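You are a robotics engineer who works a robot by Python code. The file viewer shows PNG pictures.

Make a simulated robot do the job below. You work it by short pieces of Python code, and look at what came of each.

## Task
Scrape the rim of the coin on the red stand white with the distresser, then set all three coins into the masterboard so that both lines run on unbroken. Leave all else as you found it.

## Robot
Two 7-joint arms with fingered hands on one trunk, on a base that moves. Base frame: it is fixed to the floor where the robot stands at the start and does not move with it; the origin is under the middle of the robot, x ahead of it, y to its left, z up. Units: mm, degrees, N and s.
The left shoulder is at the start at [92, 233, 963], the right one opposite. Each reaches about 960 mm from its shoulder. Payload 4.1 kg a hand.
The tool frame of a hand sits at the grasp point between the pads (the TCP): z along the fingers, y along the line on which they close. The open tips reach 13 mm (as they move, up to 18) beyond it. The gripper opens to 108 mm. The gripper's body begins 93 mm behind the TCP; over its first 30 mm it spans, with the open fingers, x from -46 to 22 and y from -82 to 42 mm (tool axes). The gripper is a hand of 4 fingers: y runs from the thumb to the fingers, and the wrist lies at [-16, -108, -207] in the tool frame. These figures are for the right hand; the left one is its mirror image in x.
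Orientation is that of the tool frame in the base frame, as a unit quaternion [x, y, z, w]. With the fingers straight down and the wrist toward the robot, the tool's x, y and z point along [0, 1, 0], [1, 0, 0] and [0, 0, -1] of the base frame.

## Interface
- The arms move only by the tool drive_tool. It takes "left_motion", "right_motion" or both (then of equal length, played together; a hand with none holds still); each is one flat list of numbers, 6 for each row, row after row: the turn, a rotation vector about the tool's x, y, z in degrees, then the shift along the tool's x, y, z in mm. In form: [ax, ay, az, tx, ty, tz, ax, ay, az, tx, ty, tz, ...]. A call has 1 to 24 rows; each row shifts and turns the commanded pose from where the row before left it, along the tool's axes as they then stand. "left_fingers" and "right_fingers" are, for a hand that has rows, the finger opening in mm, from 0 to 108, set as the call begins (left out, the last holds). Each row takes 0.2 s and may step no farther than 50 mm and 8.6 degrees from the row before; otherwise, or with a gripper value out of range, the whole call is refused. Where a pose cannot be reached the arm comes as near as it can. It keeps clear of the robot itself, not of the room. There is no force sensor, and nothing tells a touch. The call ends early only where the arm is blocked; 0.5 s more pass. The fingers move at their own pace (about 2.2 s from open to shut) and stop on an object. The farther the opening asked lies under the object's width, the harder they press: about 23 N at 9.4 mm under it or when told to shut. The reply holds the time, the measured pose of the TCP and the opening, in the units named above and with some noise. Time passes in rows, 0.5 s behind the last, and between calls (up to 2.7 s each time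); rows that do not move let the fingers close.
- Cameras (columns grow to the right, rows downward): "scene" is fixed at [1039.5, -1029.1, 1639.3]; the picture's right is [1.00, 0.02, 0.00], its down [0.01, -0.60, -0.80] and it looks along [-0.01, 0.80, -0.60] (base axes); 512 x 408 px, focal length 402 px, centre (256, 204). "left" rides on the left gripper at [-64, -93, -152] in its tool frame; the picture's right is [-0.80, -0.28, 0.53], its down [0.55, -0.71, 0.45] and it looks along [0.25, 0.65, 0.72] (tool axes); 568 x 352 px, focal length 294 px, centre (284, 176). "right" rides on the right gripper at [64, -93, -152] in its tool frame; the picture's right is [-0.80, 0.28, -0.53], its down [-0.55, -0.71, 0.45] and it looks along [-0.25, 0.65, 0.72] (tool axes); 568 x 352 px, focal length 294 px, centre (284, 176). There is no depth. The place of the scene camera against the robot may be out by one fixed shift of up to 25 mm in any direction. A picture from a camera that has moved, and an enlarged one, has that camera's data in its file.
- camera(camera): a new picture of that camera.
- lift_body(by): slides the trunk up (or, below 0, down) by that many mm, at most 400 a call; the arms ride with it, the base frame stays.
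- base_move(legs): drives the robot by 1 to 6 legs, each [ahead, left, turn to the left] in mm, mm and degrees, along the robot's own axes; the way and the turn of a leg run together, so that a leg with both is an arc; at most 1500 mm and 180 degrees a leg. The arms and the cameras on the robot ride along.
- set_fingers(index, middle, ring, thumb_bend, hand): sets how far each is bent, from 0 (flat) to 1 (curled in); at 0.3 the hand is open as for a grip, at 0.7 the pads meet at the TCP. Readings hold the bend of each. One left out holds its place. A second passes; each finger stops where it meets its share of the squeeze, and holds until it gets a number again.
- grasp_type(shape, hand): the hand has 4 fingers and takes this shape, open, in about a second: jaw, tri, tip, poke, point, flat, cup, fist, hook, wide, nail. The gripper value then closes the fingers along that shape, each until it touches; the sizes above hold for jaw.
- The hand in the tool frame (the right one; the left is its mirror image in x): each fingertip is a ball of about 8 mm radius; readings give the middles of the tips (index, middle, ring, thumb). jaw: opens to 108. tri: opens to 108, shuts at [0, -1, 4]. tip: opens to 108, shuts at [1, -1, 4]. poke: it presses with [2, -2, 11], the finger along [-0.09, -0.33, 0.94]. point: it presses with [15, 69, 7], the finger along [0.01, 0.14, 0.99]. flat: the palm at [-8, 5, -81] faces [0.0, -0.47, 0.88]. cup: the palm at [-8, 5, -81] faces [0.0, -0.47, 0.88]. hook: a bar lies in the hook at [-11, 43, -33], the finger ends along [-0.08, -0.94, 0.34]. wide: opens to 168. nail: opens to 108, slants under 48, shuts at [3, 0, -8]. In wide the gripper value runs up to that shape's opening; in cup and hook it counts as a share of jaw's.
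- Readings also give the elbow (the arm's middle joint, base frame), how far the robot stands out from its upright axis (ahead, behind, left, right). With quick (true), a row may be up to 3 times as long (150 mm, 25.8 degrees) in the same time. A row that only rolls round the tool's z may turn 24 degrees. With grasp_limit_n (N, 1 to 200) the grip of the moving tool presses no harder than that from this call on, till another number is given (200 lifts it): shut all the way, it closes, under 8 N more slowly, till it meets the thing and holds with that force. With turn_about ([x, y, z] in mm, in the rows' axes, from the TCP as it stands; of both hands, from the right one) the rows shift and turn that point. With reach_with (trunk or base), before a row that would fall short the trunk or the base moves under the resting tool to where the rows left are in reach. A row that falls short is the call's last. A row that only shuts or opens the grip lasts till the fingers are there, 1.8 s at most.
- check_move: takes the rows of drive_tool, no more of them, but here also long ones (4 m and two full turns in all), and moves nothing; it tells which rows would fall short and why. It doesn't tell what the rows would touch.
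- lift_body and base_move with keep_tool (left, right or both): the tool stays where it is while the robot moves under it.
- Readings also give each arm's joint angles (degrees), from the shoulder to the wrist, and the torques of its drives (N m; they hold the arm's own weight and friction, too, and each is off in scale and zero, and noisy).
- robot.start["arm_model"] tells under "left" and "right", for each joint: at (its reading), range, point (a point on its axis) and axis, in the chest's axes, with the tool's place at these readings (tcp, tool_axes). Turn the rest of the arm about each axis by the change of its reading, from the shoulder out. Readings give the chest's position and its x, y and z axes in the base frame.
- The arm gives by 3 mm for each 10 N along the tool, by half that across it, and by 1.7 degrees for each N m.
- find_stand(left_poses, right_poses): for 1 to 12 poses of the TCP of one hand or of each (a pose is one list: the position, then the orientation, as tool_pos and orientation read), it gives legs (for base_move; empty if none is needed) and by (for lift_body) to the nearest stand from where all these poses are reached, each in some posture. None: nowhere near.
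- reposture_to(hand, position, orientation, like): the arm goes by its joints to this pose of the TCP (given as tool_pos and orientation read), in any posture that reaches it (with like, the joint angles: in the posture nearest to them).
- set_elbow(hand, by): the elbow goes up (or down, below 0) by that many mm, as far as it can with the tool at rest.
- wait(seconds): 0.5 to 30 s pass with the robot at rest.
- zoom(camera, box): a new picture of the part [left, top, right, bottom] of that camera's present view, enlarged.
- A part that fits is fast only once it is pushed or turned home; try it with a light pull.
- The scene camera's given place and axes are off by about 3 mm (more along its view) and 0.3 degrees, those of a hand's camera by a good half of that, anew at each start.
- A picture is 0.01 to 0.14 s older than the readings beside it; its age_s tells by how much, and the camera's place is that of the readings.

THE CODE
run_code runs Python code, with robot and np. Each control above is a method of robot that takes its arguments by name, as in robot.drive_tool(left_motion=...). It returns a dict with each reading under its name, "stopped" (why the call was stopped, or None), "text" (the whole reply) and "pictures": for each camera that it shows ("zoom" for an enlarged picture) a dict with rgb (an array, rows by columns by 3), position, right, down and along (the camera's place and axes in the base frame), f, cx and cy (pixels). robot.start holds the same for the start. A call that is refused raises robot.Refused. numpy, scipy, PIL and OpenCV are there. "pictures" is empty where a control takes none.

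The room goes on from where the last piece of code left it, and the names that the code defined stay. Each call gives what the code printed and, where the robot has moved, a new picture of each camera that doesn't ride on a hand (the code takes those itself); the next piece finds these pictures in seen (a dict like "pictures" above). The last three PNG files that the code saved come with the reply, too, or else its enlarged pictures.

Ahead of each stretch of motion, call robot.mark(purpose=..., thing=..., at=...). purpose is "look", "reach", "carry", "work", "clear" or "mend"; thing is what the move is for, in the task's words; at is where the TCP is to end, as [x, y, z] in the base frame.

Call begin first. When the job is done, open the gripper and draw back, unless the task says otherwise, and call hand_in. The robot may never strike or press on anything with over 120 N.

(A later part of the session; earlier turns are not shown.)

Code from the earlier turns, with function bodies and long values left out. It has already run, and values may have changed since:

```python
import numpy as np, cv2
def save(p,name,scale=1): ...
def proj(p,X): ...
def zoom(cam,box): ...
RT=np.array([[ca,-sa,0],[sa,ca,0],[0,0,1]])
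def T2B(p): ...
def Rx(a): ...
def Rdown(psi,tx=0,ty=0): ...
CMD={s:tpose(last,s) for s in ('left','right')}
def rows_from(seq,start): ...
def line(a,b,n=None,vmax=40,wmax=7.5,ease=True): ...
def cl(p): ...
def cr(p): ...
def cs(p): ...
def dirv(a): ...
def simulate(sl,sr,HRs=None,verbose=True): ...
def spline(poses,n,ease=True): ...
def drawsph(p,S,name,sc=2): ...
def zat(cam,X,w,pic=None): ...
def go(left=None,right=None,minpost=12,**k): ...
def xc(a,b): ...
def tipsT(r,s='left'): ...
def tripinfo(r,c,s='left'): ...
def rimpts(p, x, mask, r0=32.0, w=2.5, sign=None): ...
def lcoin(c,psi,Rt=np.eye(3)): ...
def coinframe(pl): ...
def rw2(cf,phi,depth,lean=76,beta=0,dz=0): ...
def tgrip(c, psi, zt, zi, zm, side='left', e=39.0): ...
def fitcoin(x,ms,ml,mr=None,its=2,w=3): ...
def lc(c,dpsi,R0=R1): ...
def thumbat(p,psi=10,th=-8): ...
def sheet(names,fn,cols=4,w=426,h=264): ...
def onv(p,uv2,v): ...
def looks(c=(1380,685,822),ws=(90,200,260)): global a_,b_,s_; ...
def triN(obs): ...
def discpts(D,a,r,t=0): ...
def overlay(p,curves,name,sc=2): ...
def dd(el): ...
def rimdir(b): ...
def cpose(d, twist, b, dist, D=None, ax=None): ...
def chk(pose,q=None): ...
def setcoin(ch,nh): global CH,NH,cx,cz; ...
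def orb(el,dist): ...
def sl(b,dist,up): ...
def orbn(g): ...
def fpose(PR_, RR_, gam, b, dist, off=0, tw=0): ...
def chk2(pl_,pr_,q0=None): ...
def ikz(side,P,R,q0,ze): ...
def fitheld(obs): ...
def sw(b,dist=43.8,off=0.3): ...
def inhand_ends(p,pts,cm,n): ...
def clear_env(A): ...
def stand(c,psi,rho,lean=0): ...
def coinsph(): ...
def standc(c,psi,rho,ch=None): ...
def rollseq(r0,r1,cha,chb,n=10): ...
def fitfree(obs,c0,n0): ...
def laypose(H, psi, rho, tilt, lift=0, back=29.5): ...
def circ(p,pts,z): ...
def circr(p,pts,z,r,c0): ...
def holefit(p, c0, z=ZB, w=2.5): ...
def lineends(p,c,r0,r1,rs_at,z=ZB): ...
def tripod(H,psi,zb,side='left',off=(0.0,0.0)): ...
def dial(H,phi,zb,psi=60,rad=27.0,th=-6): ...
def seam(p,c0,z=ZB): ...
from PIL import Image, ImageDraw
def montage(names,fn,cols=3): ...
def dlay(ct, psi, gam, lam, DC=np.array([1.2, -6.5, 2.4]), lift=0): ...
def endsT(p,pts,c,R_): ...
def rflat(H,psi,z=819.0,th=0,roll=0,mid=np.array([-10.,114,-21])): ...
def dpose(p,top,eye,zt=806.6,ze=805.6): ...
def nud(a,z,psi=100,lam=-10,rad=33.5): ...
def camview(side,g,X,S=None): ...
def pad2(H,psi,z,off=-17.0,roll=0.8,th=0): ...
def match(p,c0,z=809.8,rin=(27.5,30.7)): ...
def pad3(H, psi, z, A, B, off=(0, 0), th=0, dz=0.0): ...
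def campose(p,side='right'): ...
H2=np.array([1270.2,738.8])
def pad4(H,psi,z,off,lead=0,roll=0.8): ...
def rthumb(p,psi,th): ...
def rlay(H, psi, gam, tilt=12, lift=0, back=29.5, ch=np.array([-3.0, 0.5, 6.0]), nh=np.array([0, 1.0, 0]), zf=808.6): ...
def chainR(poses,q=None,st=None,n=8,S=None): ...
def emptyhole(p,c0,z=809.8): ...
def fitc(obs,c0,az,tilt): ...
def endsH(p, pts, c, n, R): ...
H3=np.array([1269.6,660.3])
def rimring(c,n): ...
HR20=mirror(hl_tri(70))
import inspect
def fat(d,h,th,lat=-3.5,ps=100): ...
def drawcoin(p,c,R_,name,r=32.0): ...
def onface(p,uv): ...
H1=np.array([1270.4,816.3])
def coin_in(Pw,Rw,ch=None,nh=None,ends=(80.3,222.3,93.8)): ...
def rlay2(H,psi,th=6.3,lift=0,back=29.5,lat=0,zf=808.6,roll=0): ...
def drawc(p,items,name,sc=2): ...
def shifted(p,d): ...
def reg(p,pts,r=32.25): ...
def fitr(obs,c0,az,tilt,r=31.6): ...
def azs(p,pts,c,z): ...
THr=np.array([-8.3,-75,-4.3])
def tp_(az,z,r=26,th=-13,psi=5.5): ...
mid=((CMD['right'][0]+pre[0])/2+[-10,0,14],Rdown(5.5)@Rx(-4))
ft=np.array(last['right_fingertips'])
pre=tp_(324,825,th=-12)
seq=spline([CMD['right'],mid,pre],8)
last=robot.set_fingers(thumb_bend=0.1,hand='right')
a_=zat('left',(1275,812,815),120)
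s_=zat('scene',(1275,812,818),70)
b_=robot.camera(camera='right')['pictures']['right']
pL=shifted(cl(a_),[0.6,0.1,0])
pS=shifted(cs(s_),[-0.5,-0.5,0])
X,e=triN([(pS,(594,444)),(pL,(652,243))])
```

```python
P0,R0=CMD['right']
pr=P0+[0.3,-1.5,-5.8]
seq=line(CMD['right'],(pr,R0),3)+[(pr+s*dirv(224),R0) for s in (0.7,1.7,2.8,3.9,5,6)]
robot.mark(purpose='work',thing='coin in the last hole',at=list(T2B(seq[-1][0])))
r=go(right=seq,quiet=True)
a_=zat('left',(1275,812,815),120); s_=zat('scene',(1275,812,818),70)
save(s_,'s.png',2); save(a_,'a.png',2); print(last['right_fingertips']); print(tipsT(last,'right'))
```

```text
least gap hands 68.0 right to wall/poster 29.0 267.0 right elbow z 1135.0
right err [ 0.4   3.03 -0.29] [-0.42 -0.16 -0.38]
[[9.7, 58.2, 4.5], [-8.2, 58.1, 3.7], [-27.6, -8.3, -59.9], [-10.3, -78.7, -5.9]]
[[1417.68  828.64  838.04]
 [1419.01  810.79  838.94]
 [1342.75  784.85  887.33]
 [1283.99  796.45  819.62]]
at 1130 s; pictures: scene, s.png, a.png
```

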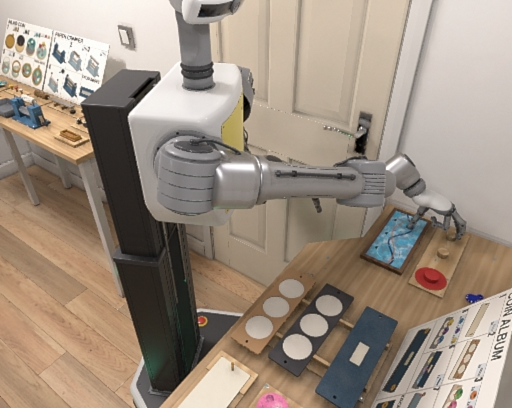

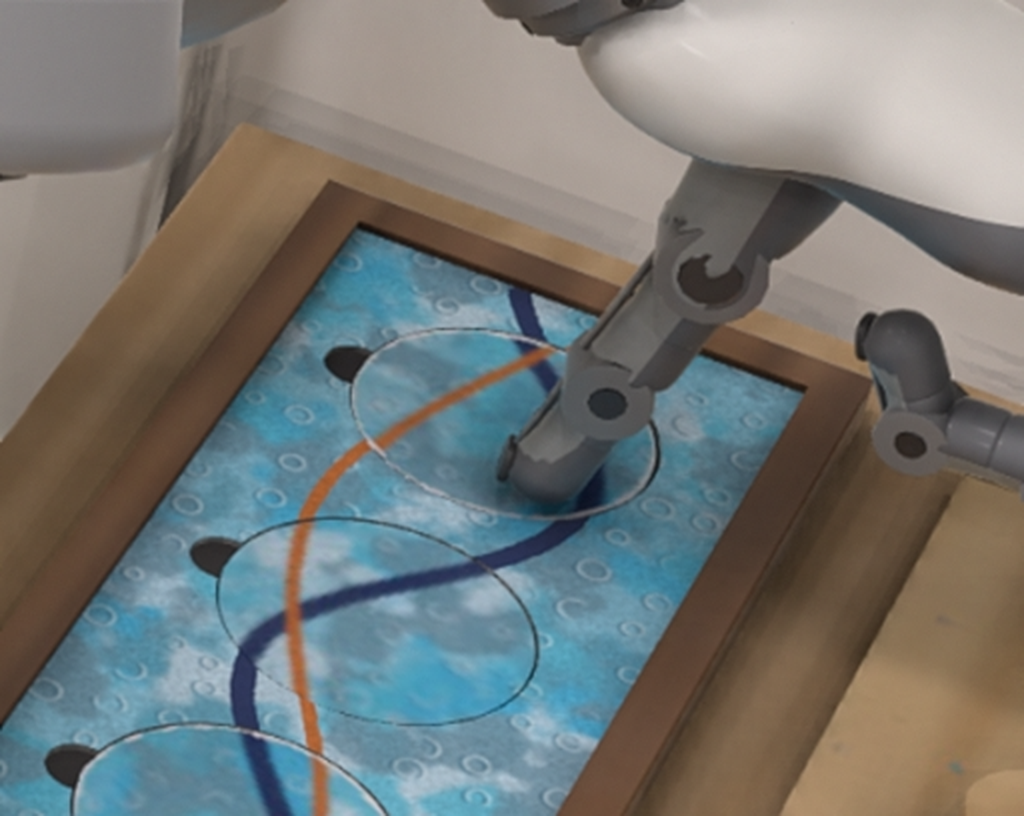

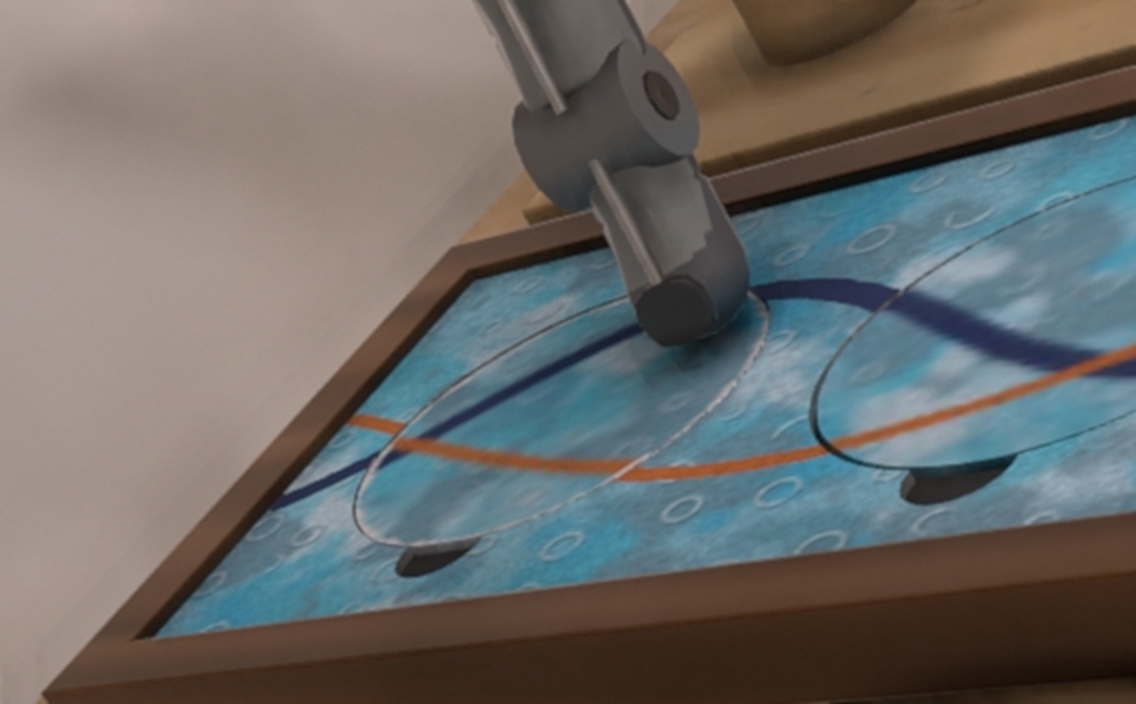

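```python
def rect(p,c,half=45,sc=10,z=809.8):
    g=np.arange(-half,half,1/sc); U,V=np.meshgrid(-g,-g,indexing='ij')
    X=np.stack([c[0]+U,c[1]+V,np.full_like(U,z)],-1); uv=proj(p,X.reshape(-1,3)@RT.T).reshape(*U.shape,2).astype(np.float32)
    return cv2.remap(p['rgb'],uv[...,0]-0.5,uv[...,1]-0.5,cv2.INTER_CUBIC)
for p in (cs(s_),cl(a_)):
    try: match(p,H1)
    except Exception as e: print(e)
Image.fromarray(rect(cs(s_),H1)).save('s.png'); Image.fromarray(rect(cl(a_),H1)).save('a.png')
```

```text
hole [1270.6  815.9   32.1] 81 coin {'orange': [89.0, 231.6], 'blue': []} board {'orange': [228.6], 'blue': [96.5, 315.2]}
hole [1269.3  815.6   31.9] 87 coin {'orange': [88.0], 'blue': []} board {'orange': [83.6, 229.3], 'blue': [96.8, 316.3]}
at 1130 s; pictures: s.png, a.png
```

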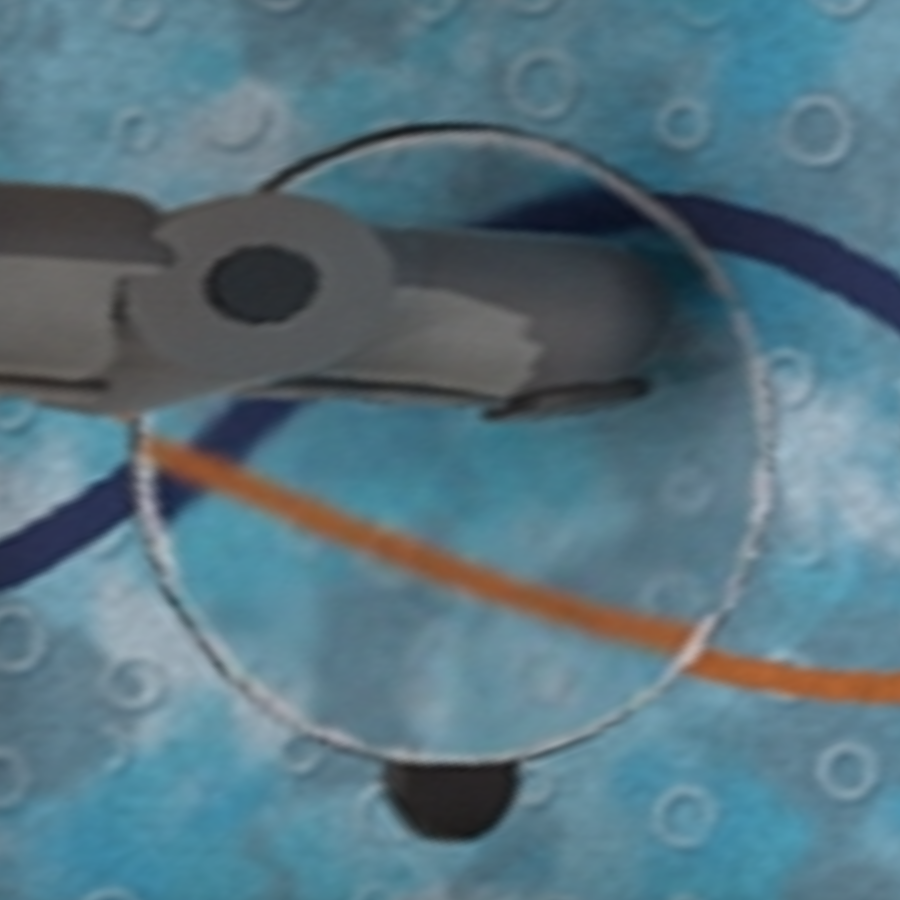

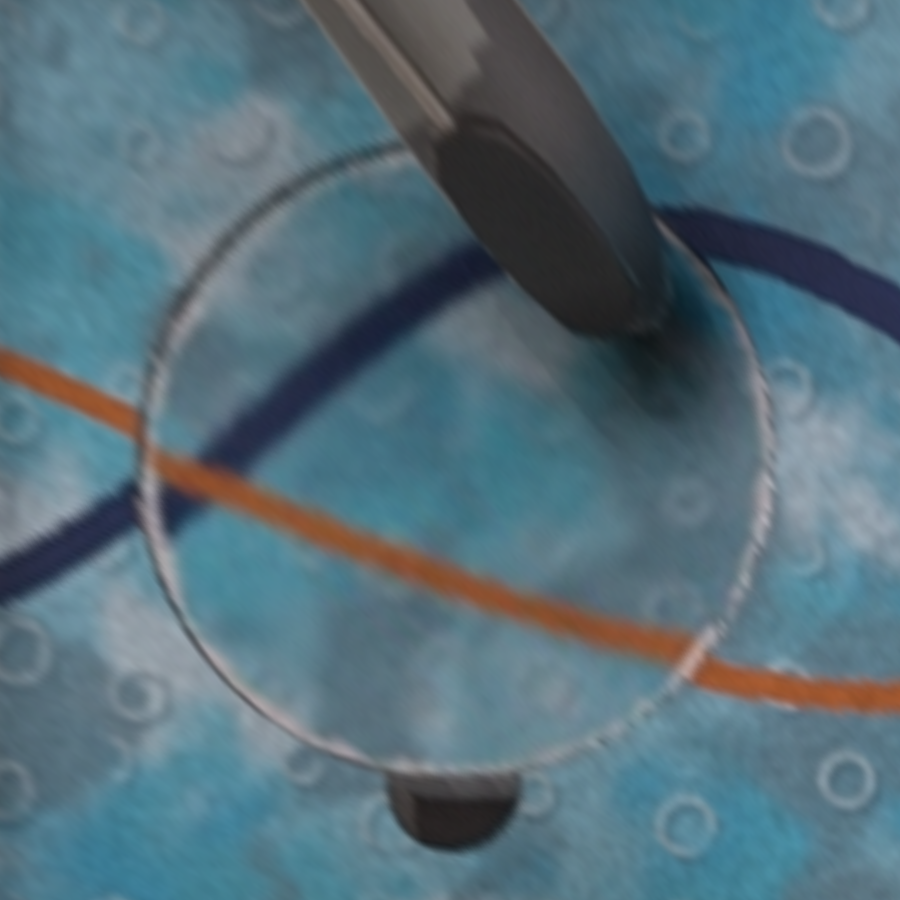

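```python
P0,R0=CMD['right']; t0=np.array([1284.0,796.4])
def arcp(az,r,dz): return (P0+np.r_[H1+r*dirv(az)[:2]-t0,dz],R0)
seq=[arcp(*w) for w in [(304,25.7,0),(303,27.6,-0.3),(301,28.8,-0.7),(298.5,29.2,-0.8),(296,29.2,-0.8),(293.5,29.2,-0.8),(291,29.2,-0.8)]]
robot.mark(purpose='work',thing='coin in the last hole',at=list(T2B(seq[-1][0])))
r=go(right=seq,quiet=True)
a_=zat('left',(1275,812,815),120); s_=zat('scene',(1275,812,818),70)
print(last['right_fingertips']); print(tipsT(last,'right')[3])
for p in (cs(s_),cl(a_)):
    try: match(p,H1)
    except Exception as e: print(e)
save(s_,'b.png',2); Image.fromarray(rect(cs(s_),H1)).save('s.png'); Image.fromarray(rect(cl(a_),H1)).save('a.png')
```

```text
least gap hands 63.0 right to wall/poster 35.0 259.0 right elbow z 1138.0
right err [0.97 1.23 0.01] [-0.48 -0.01 -0.39]
[[9.7, 58.2, 4.5], [-8.2, 58.1, 3.7], [-27.6, -8.3, -59.9], [-8.9, -76.8, -4.6]]
[1283.39  788.86  818.46]
hole [1270.8  815.7   32.1] 86 coin {'orange': [87.8, 231.0], 'blue': [313.4]} board {'orange': [83.3, 228.3], 'blue': [96.7, 311.1]}
hole [1269.5  815.3   32. ] 82 coin {'orange': [86.9], 'blue': []} board {'orange': [84.1, 228.7], 'blue': [97.4]}
at 1132 s; pictures: scene, b.png, s.png, a.png
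```

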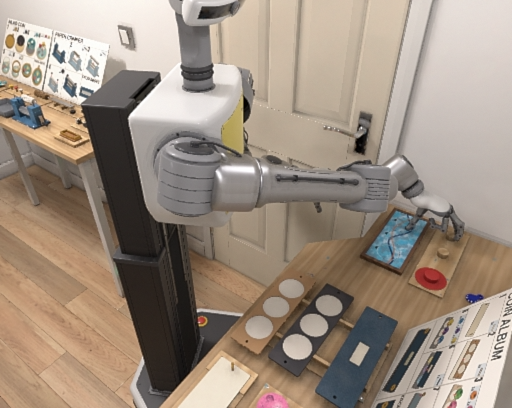

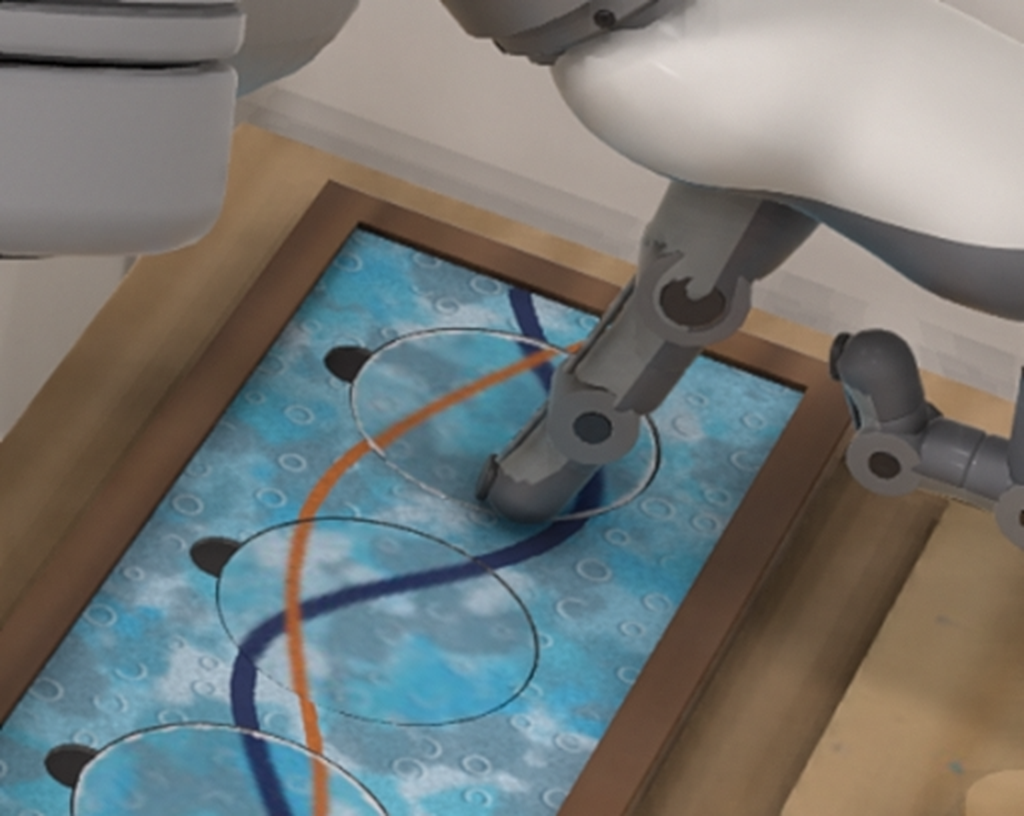

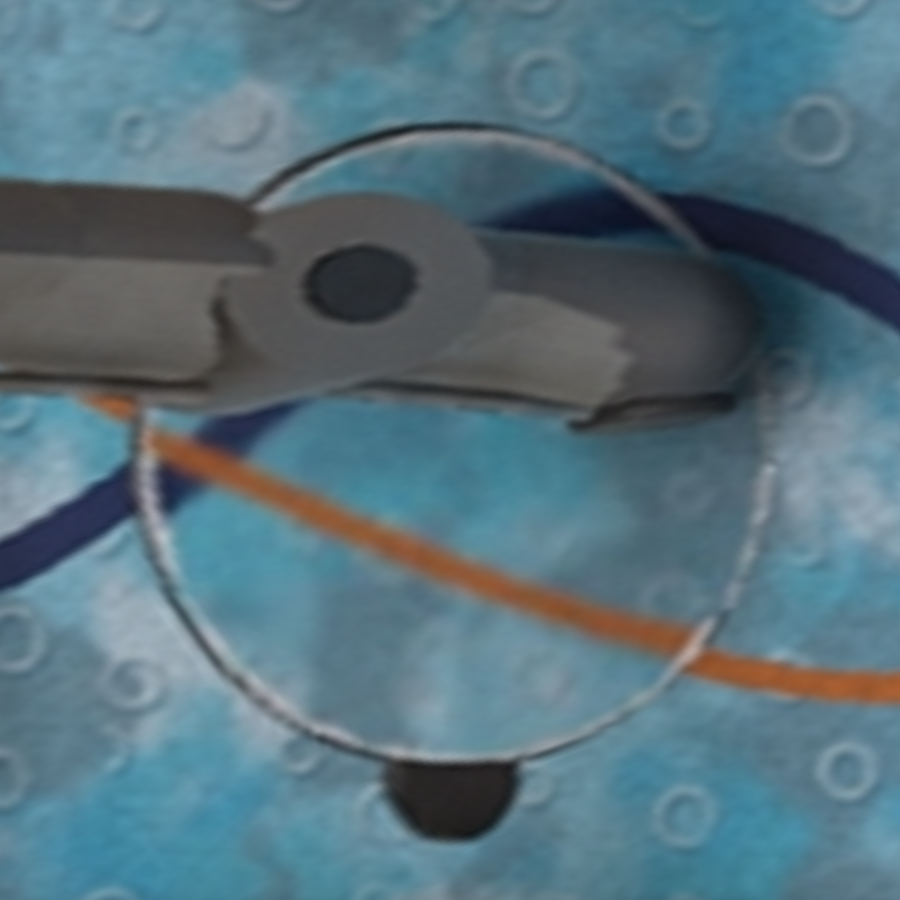

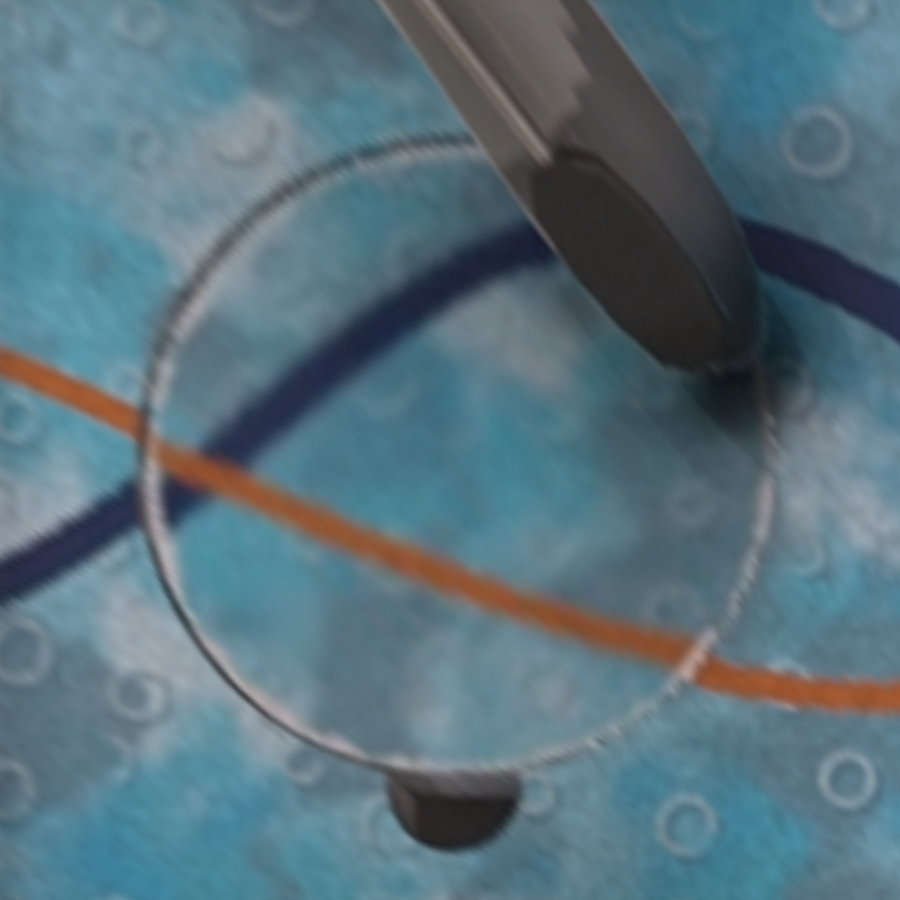

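```python
seq=[arcp(az,rr,-0.8) for az,rr in zip(np.linspace(289,271,10),np.linspace(28.8,28.2,10))]
robot.mark(purpose='work',thing='coin in the last hole',at=list(T2B(seq[-1][0])))
r=go(right=seq,quiet=True)
a_=zat('left',(1275,812,815),120); s_=zat('scene',(1275,812,818),70)
print(last['right_fingertips']); t_=tipsT(last,'right')[3]; print(t_,np.linalg.norm(t_[:2]-H1))
for p in (cs(s_),cl(a_)):
    try: match(p,H1)
    except Exception as e: print(e)
save(s_,'b.png',2); Image.fromarray(rect(cs(s_),H1)).save('s.png'); Image.fromarray(rect(cl(a_),H1)).save('a.png')
```

```text
least gap hands 56.0 right to wall/poster 41.0 256.0 right elbow z 1136.0
right err [ 1.42  2.78 -0.69] [-0.55 -0.11 -0.14]
[[9.7, 58.2, 4.5], [-8.2, 58.1, 3.7], [-27.6, -8.3, -59.9], [-9.2, -74.2, -2.9]]
[1276.87  789.1   816.53] 27.96423871733915
hole [1271.  816.   32.] 87 coin {'orange': [], 'blue': []} board {'orange': [228.2], 'blue': [314.4]}
hole [1270.   816.2   32. ] 66 coin {'orange': [82.6], 'blue': []} board {'orange': [84.0, 228.9], 'blue': [98.1, 313.2]}
at 1134 s; pictures: scene, b.png, s.png, a.png
```

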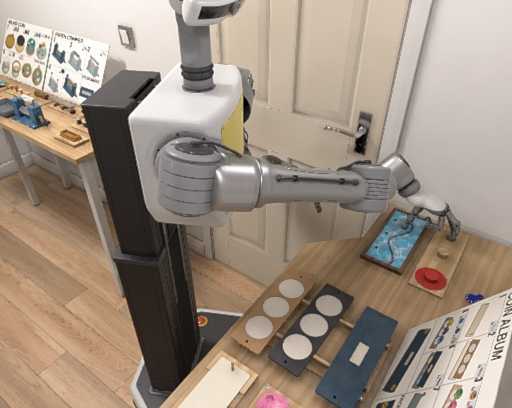

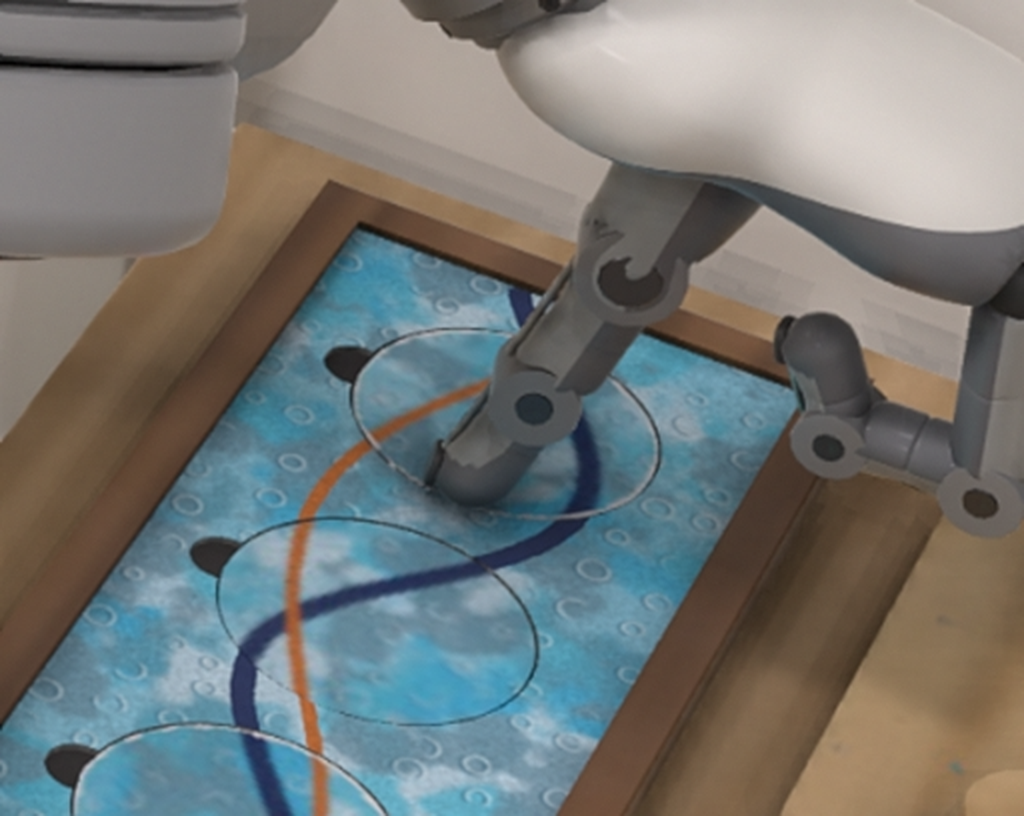

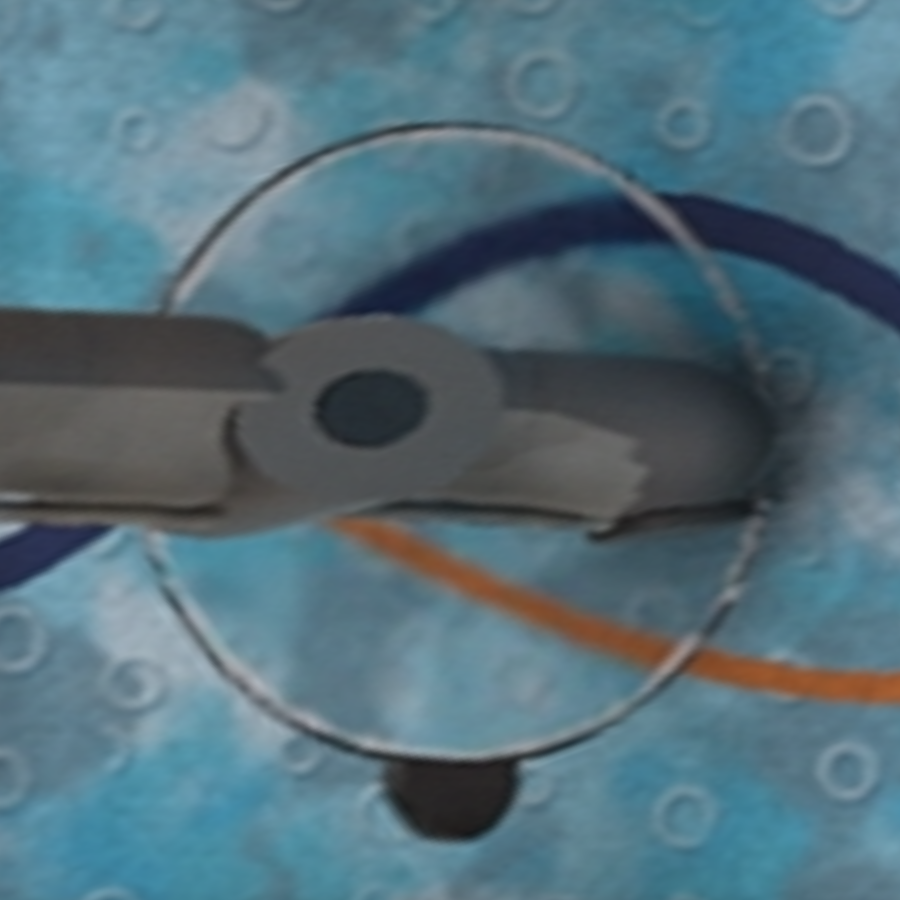

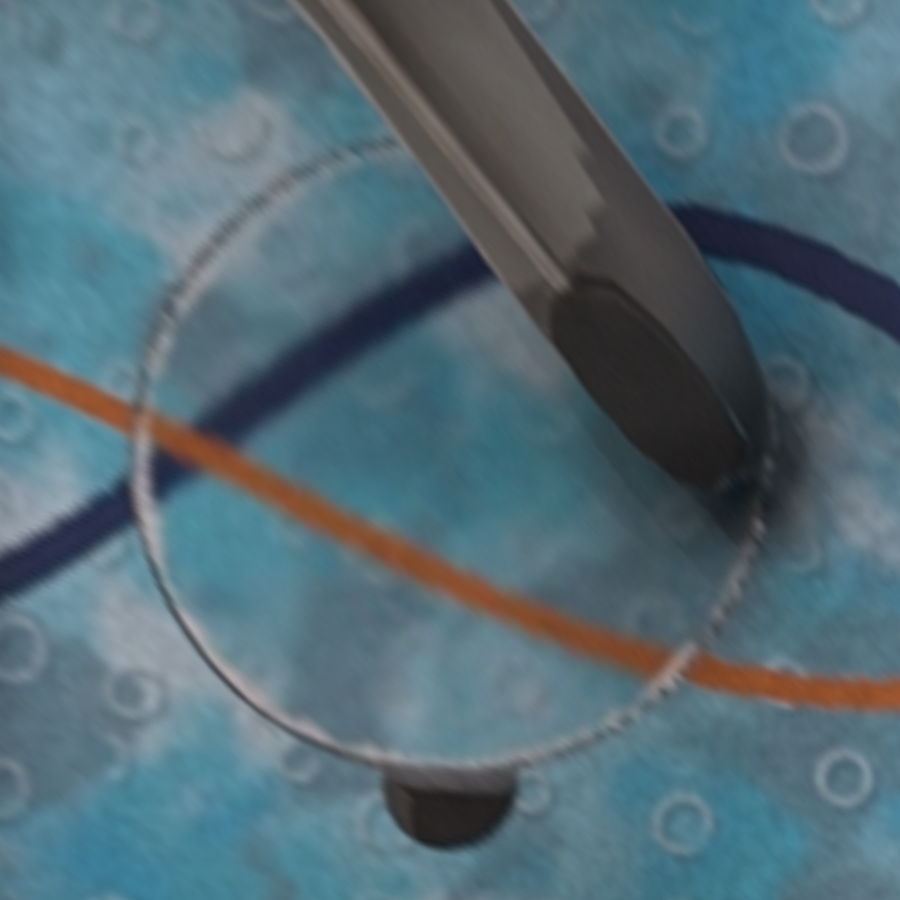

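```python
P0,R0=CMD['right']
for Pf,ps_,th in [((1250,640,950),30,0),((1260,640,950),45,0),((1290,650,950),60,5),((1300,620,950),70,0)]:
    fin=(np.array(Pf,float),Rdown(ps_)@Rx(th))
    seq=[(P0+[1.5,0,2],R0),(P0+[2.5,0,7],R0)]+spline([(P0+[2.5,0,7],R0),(P0+[-5,-25,55],Rdown(12)@Rx(-9)),fin],12)
    o=simulate([CMD['left']],seq,HR20,verbose=False)
    C=fin[0]+fin[1]@[64,-93,-152.]; M=fin[1]@np.c_[[-0.80,0.28,-0.53],[-0.55,-0.71,0.45],[-0.25,0.65,0.72]]
    uv=[(lambda c:(284+294*c[0]/c[2],176+294*c[1]/c[2]))(M.T@(np.r_[h[:2],809.8]-C)) for h in (H1,H2,H3)]
    print(Pf,ps_,th,'gap',o[:,0].min().round(),o[-1,0].round(),'wall',o[:,3].min().round(),'poster',o[:,4].min().round(),'ik',o[:,6].max().round(),np.round(uv))
import os,time
fs=sorted([(os.path.getmtime(f),f) for f in os.listdir('.') if f.endswith('.png')]); print([(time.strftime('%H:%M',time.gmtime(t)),f) for t,f in fs])
```

```text
(1250, 640, 950) 30 0 gap 58.0 126.0 wall 42.0 poster 229.0 ik 0.0 [[135. 127.]
 [171. 187.]
 [210. 251.]]
(1260, 640, 950) 45 0 gap 58.0 143.0 wall 42.0 poster 231.0 ik 0.0 [[169. 127.]
 [187. 187.]
 [207. 256.]]
(1290, 650, 950) 60 5 gap 58.0 180.0 wall 42.0 poster 231.0 ik 0.0 [[191. 122.]
 [190. 183.]
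 [189. 258.]]
(1300, 620, 950) 70 0 gap 58.0 194.0 wall 42.0 poster 213.0 ik 0.0 [[202. 117.]
 [193. 168.]
 [180. 234.]]
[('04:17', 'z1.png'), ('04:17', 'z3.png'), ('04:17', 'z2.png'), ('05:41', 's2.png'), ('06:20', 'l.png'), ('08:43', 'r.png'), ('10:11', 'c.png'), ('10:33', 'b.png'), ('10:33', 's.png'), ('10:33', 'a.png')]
at 1134 s; pictures: none, as the robot has not moved
```

```python
fin=(np.array([1265,640,950.]),Rdown(40)@Rx(0))
seq=[(P0+[1.5,0,2],R0),(P0+[2.5,0,7],R0)]+spline([(P0+[2.5,0,7],R0),(P0+[-5,-25,55],Rdown(12)@Rx(-9)),fin],11)
robot.mark(purpose='clear',thing='masterboard',at=list(T2B(fin[0])))
r=go(right=seq,quiet=True)
ims=[]
for H in (H1,H2,H3):
    p=cr(zat('right',np.r_[H[:2],809.8],130)); 
    try: h,ci,bo=match(p,H[:2])
    except Exception as e: print(e); h=H
    ims.append(rect(p,h,half=42,sc=6))
Image.fromarray(np.hstack(ims)).save('b.png')
a_=zat('left',(1270,738,812),230); s_=zat('scene',(1300,738,812),140); save(s_,'s.png',2); save(a_,'a.png',2)
```

```text
least gap hands 58.0 right to wall/poster 42.0 231.0 right elbow z 1137.0
right err [-0.91  3.58 -0.1 ] [-0.18 -0.44 -0.07]
hole [1268.6  816.2   31.8] 120 coin {'orange': [84.6], 'blue': [312.2]} board {'orange': [83.4, 228.4], 'blue': [96.6, 315.1]}
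hole [1268.4  738.5   31.8] 117 coin {'orange': [135.5, 262.5], 'blue': [67.1, 235.6]} board {'orange': [136.7, 264.5], 'blue': [68.3, 237.5]}
hole [1267.9  660.8   31.8] 113 coin {'orange': [81.0, 300.7], 'blue': [107.2, 307.6]} board {'orange': [82.0, 303.4], 'blue': [106.5, 314.8]}
at 1137 s; pictures: scene, b.png, s.png, a.png
```

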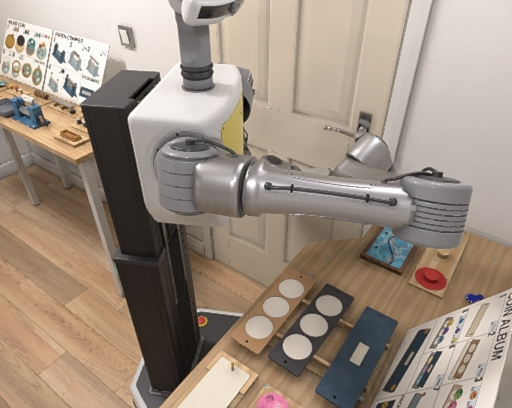

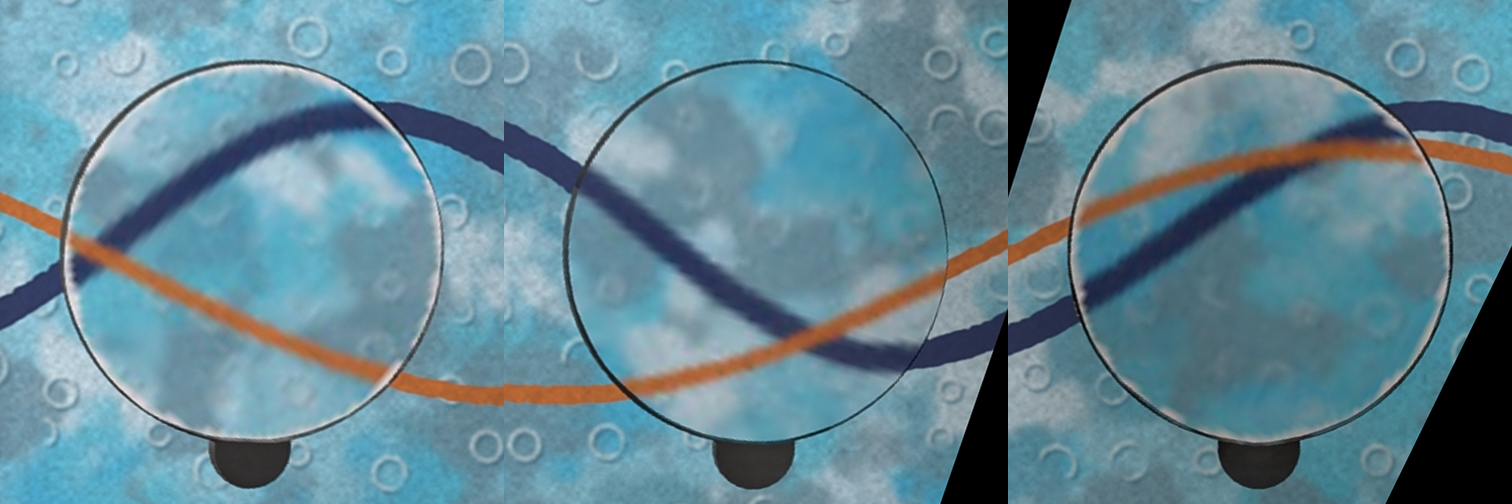

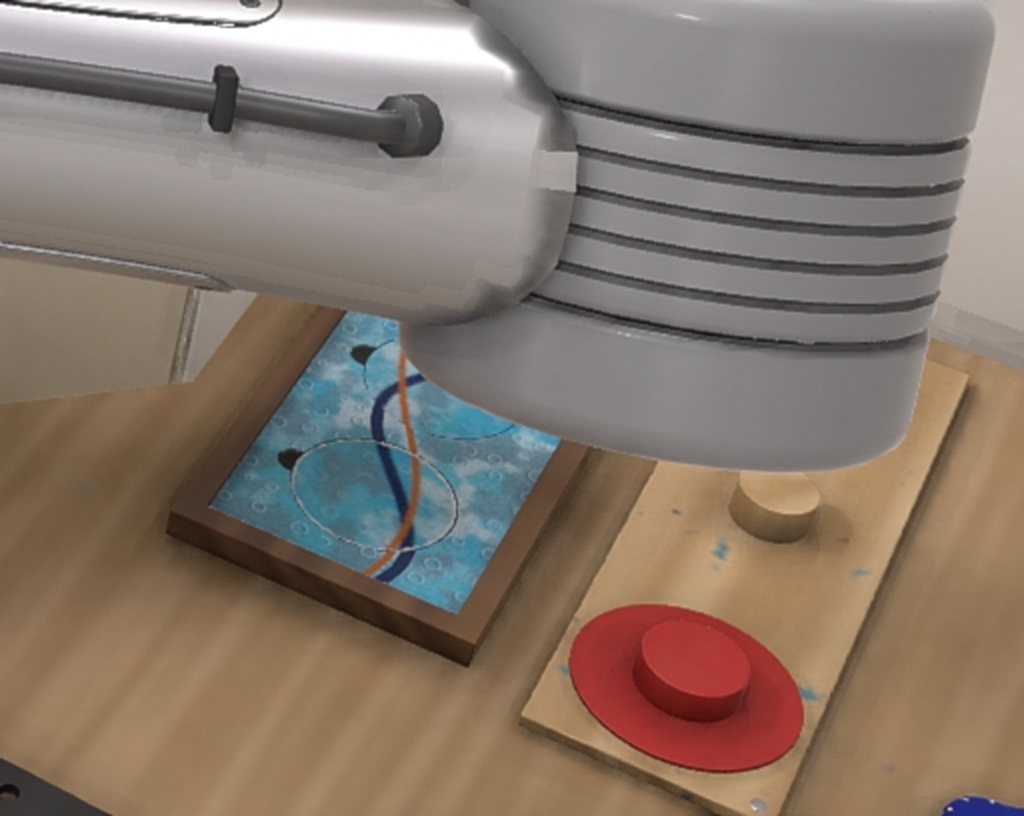

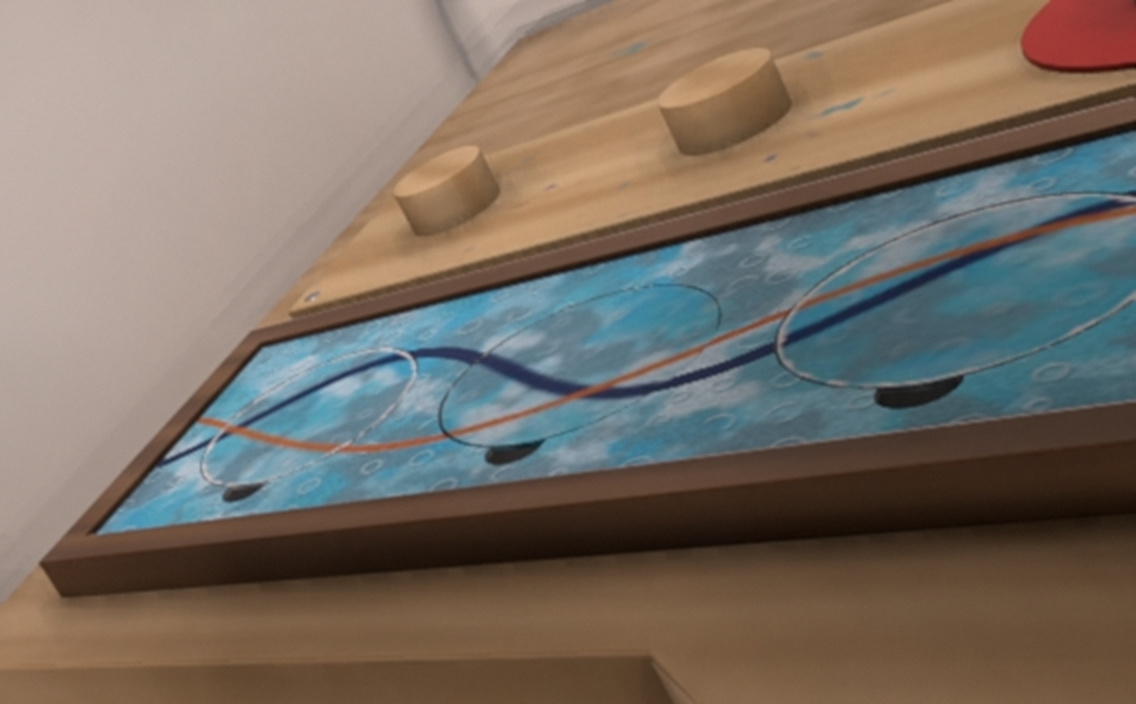

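```python
pr_=robot.camera(camera='right')['pictures']['right']; save(pr_,'b.png',2)
save(zoom('scene',[440,270,510,326]),'s.png',2)
save(robot.camera(camera='scene')['pictures']['scene'],'a.png',2)
fn=[k for k,v in globals().items() if inspect.isfunction(v)]; print(fn)
```

```text
['save', 'ray', 'onz', 'proj', 'tri', 'zoom', 'ortho', 'grid', 'T2B', 'B2T', 'least_squares', 'fk', 'Rz', 'Rx', 'Ry', 'Rdown', 'ik', 'stand', 'show', 'leg_to', 'ctri', 'pose', 'ontool', 'quatB', 'poseB', 'scrape_pose', 'press_pose', 'ikpath', 'tpose', 'rows_from', 'line', 'pad', 'check', 'go', 'carry_back', 'sl', 'avgpose', 'cams', 'corr', 'bundle', 'cl', 'cr', 'draw', 'circ', 'jac', 'force', 'fitcirc', 'inhand', 'cs', 'edgefit', 'blue', 'f', 'redmask', 'chain', 'body', 'spheres', 'place', 'armsph', 'gap', 'envgap', 'dirv', 'chainik', 'psi_of', 'simulate', 'arc', 'with_elbow', 'runL', 'disc_pose', 'spline', 'distpose', 'grow', 'wforce', 'stroke', 'polar', 'distable', 'tipsrel', 't2', 'handover', 'floorgap', 'intool', 'hr_tip', 'evalho', 'pressL', 'scrapeR', 'phis', 'o_', 'rpose', 'tipsL', 'onT', 'red', 'edgepts', 'isred', 'iswood', 'onzv', 'hl_nail', 'pickL', 'floorgap2', 'ang', 'discsph', 'RwHO', 'tipat', 'handat', 'rdist', 'pinat', 'scr', 'discat', 'tq', 'rforce', 'coinR', 'lforce', 'lwrist', 'orang', 'unwrap', 'tipL', 'two', 'larc', 'coinpose', 'armat', 'bet', 'hl_tri', 'rim', 'ring', 'runs', 'ends', 'fit3d', 'xc', 'drawsph', 'sheet', 'flat', 'hold', 'zig', 'zig2', 'crop', 'rayT', 'pl_n', 'tri2', 'coin3', 'zat', 'blade', 'discR', 'fitdisc', 'onzT', 'shiftcam', 'pads', 'fitR', 'press', 'pads2', 'turnseq', '_go', 'm_', 'holddown', 'look', 'release', 'fitlean', 'ringp', 'tseq', 'fitT', 'dpose', '_go2', 'loaded', 'seecoin', 'tseq2', 'fixr', 'push', 'fitpiv', 'mount', 'camtool', 'fitH', 'lean_',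 'mirror', 'HN', 'nailp', 'onzH', 'fscr', 'rgap', 'fitF', 'fsweep', 'cpose', 'fcal', 'toolfrom', 'fitW', 'fitF2', 'pushp', 'trip', 'fitF3', 'fs2', 'fsw2', 'pv', 'flsw', 'rect', 'unroll', 'two_', 'fitWT', 'topp', 'eye', 'fb', 'fbs', 'redprof', 'phase', 'gaussian_filter1d', 'finger', 'fkT', 'wheel', 'wsw', 'scr2', 'fast', 'fitB', 'sweep2', 'scan', 'cropat', 'twist', 'handgap', 'ikq2', 'strokes', 'strokes2', 'lrim', 'rwheel', 'armscan', 'armscanR', 'dd', 'f_', 'tipsT', 'tripinfo', 'rimpts', 'lcoin', 'coinframe', 'rw2', 'tgrip', 'fitcoin', 'lc', 'thumbat', 'onv', 'looks', 'fat', 'triN', 'discpts', 'overlay', 'rimdir', 'chk', 'setcoin', 'orb', 'orbn', 'fpose', 'chk2', 'ikz', 'fitheld', 'sw', 'inhand_ends', 'clear_env', 'coinsph', 'standc', 'rollseq', 'fitfree', 'laypose', 'circr', 'holefit', 'lineends', 'match', 'tripod', 'dial', 'seam', 'montage', 'dlay', 'endsT', 'rflat', 'nud', 'camview', 'pad2', 'pad3', 'campose', 'pad4', 'rthumb', 'rlay', 'chainR', 'emptyhole', 'fitc', 'endsH', 'rimring', 'drawcoin', 'onface', 'coin_in', 'rlay2', 'drawc', 'shifted', 'reg', 'fitr', 'azs', 'tp_', 'arcp']
at 1137 s; pictures: b.png, s.png, a.png
```

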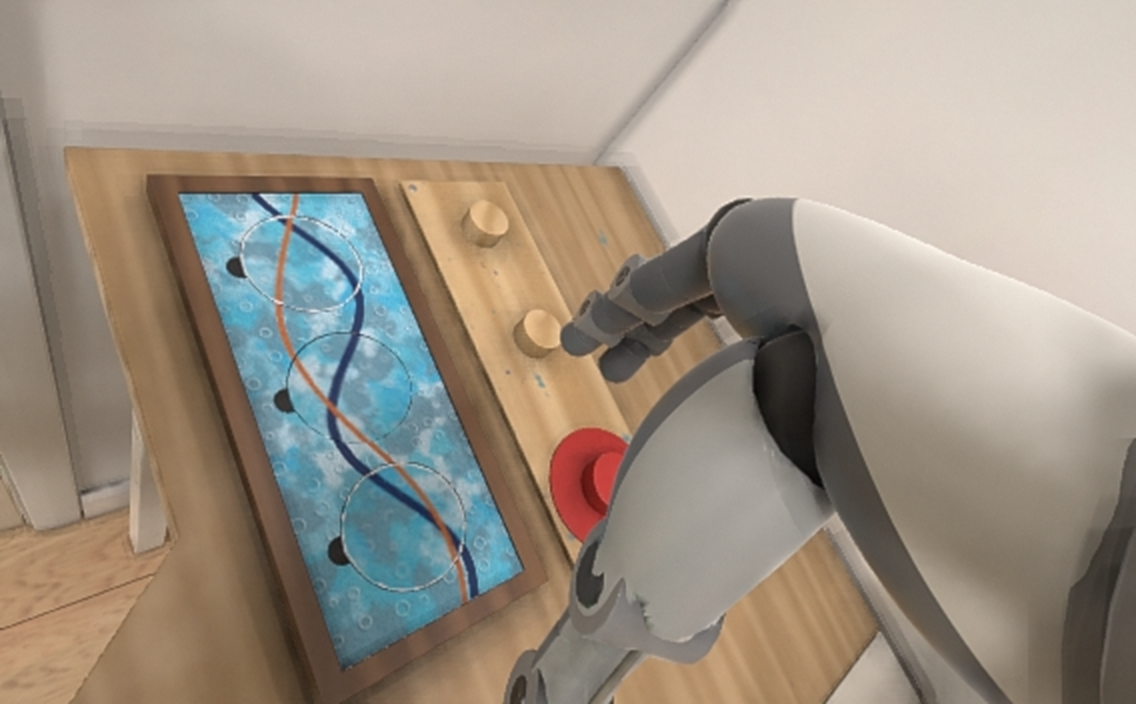

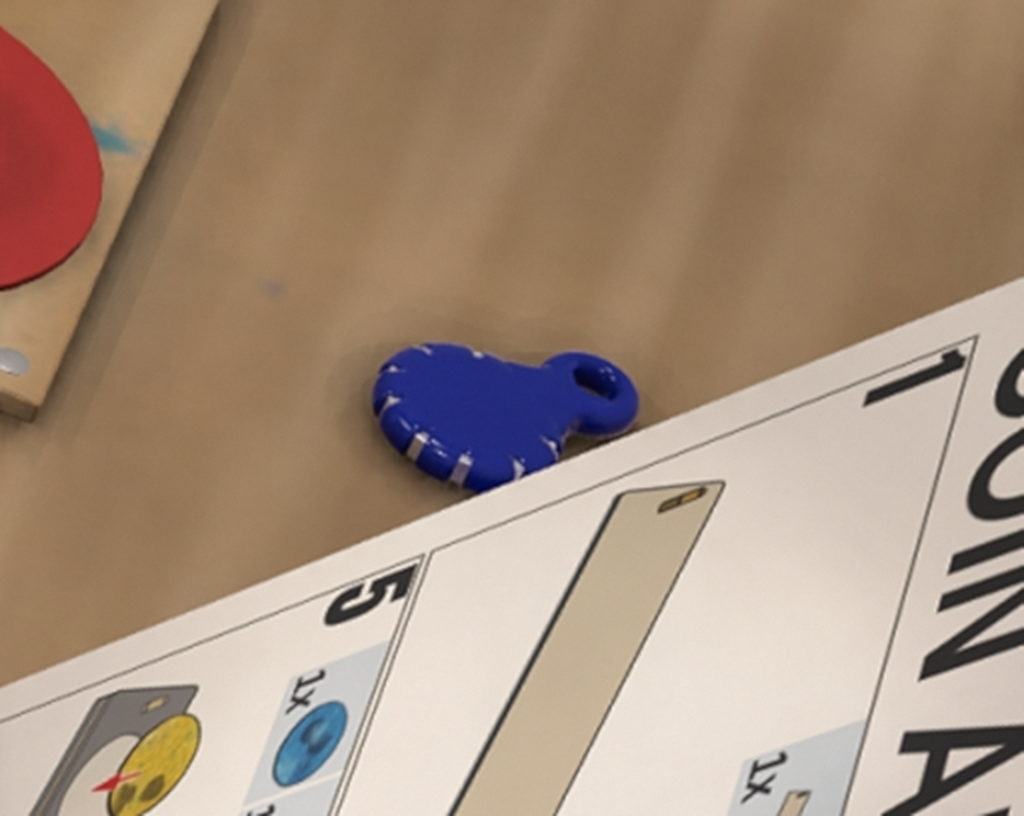

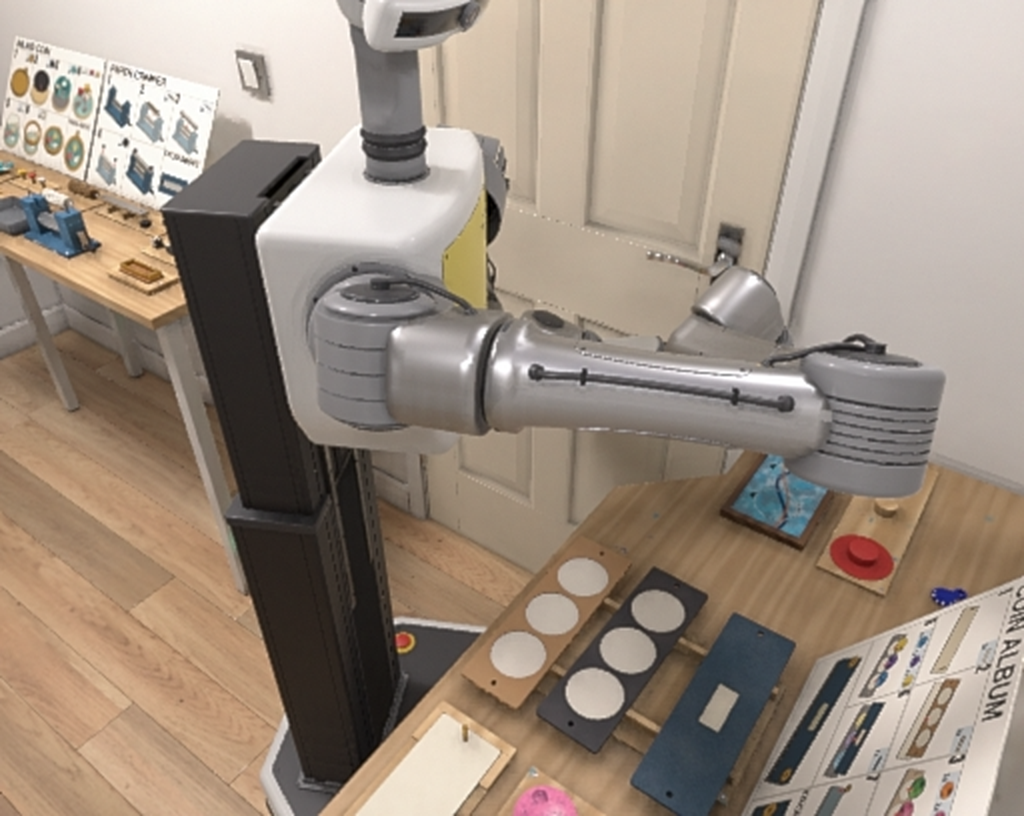

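Request:
hand_in()

```text
Handed in.
```

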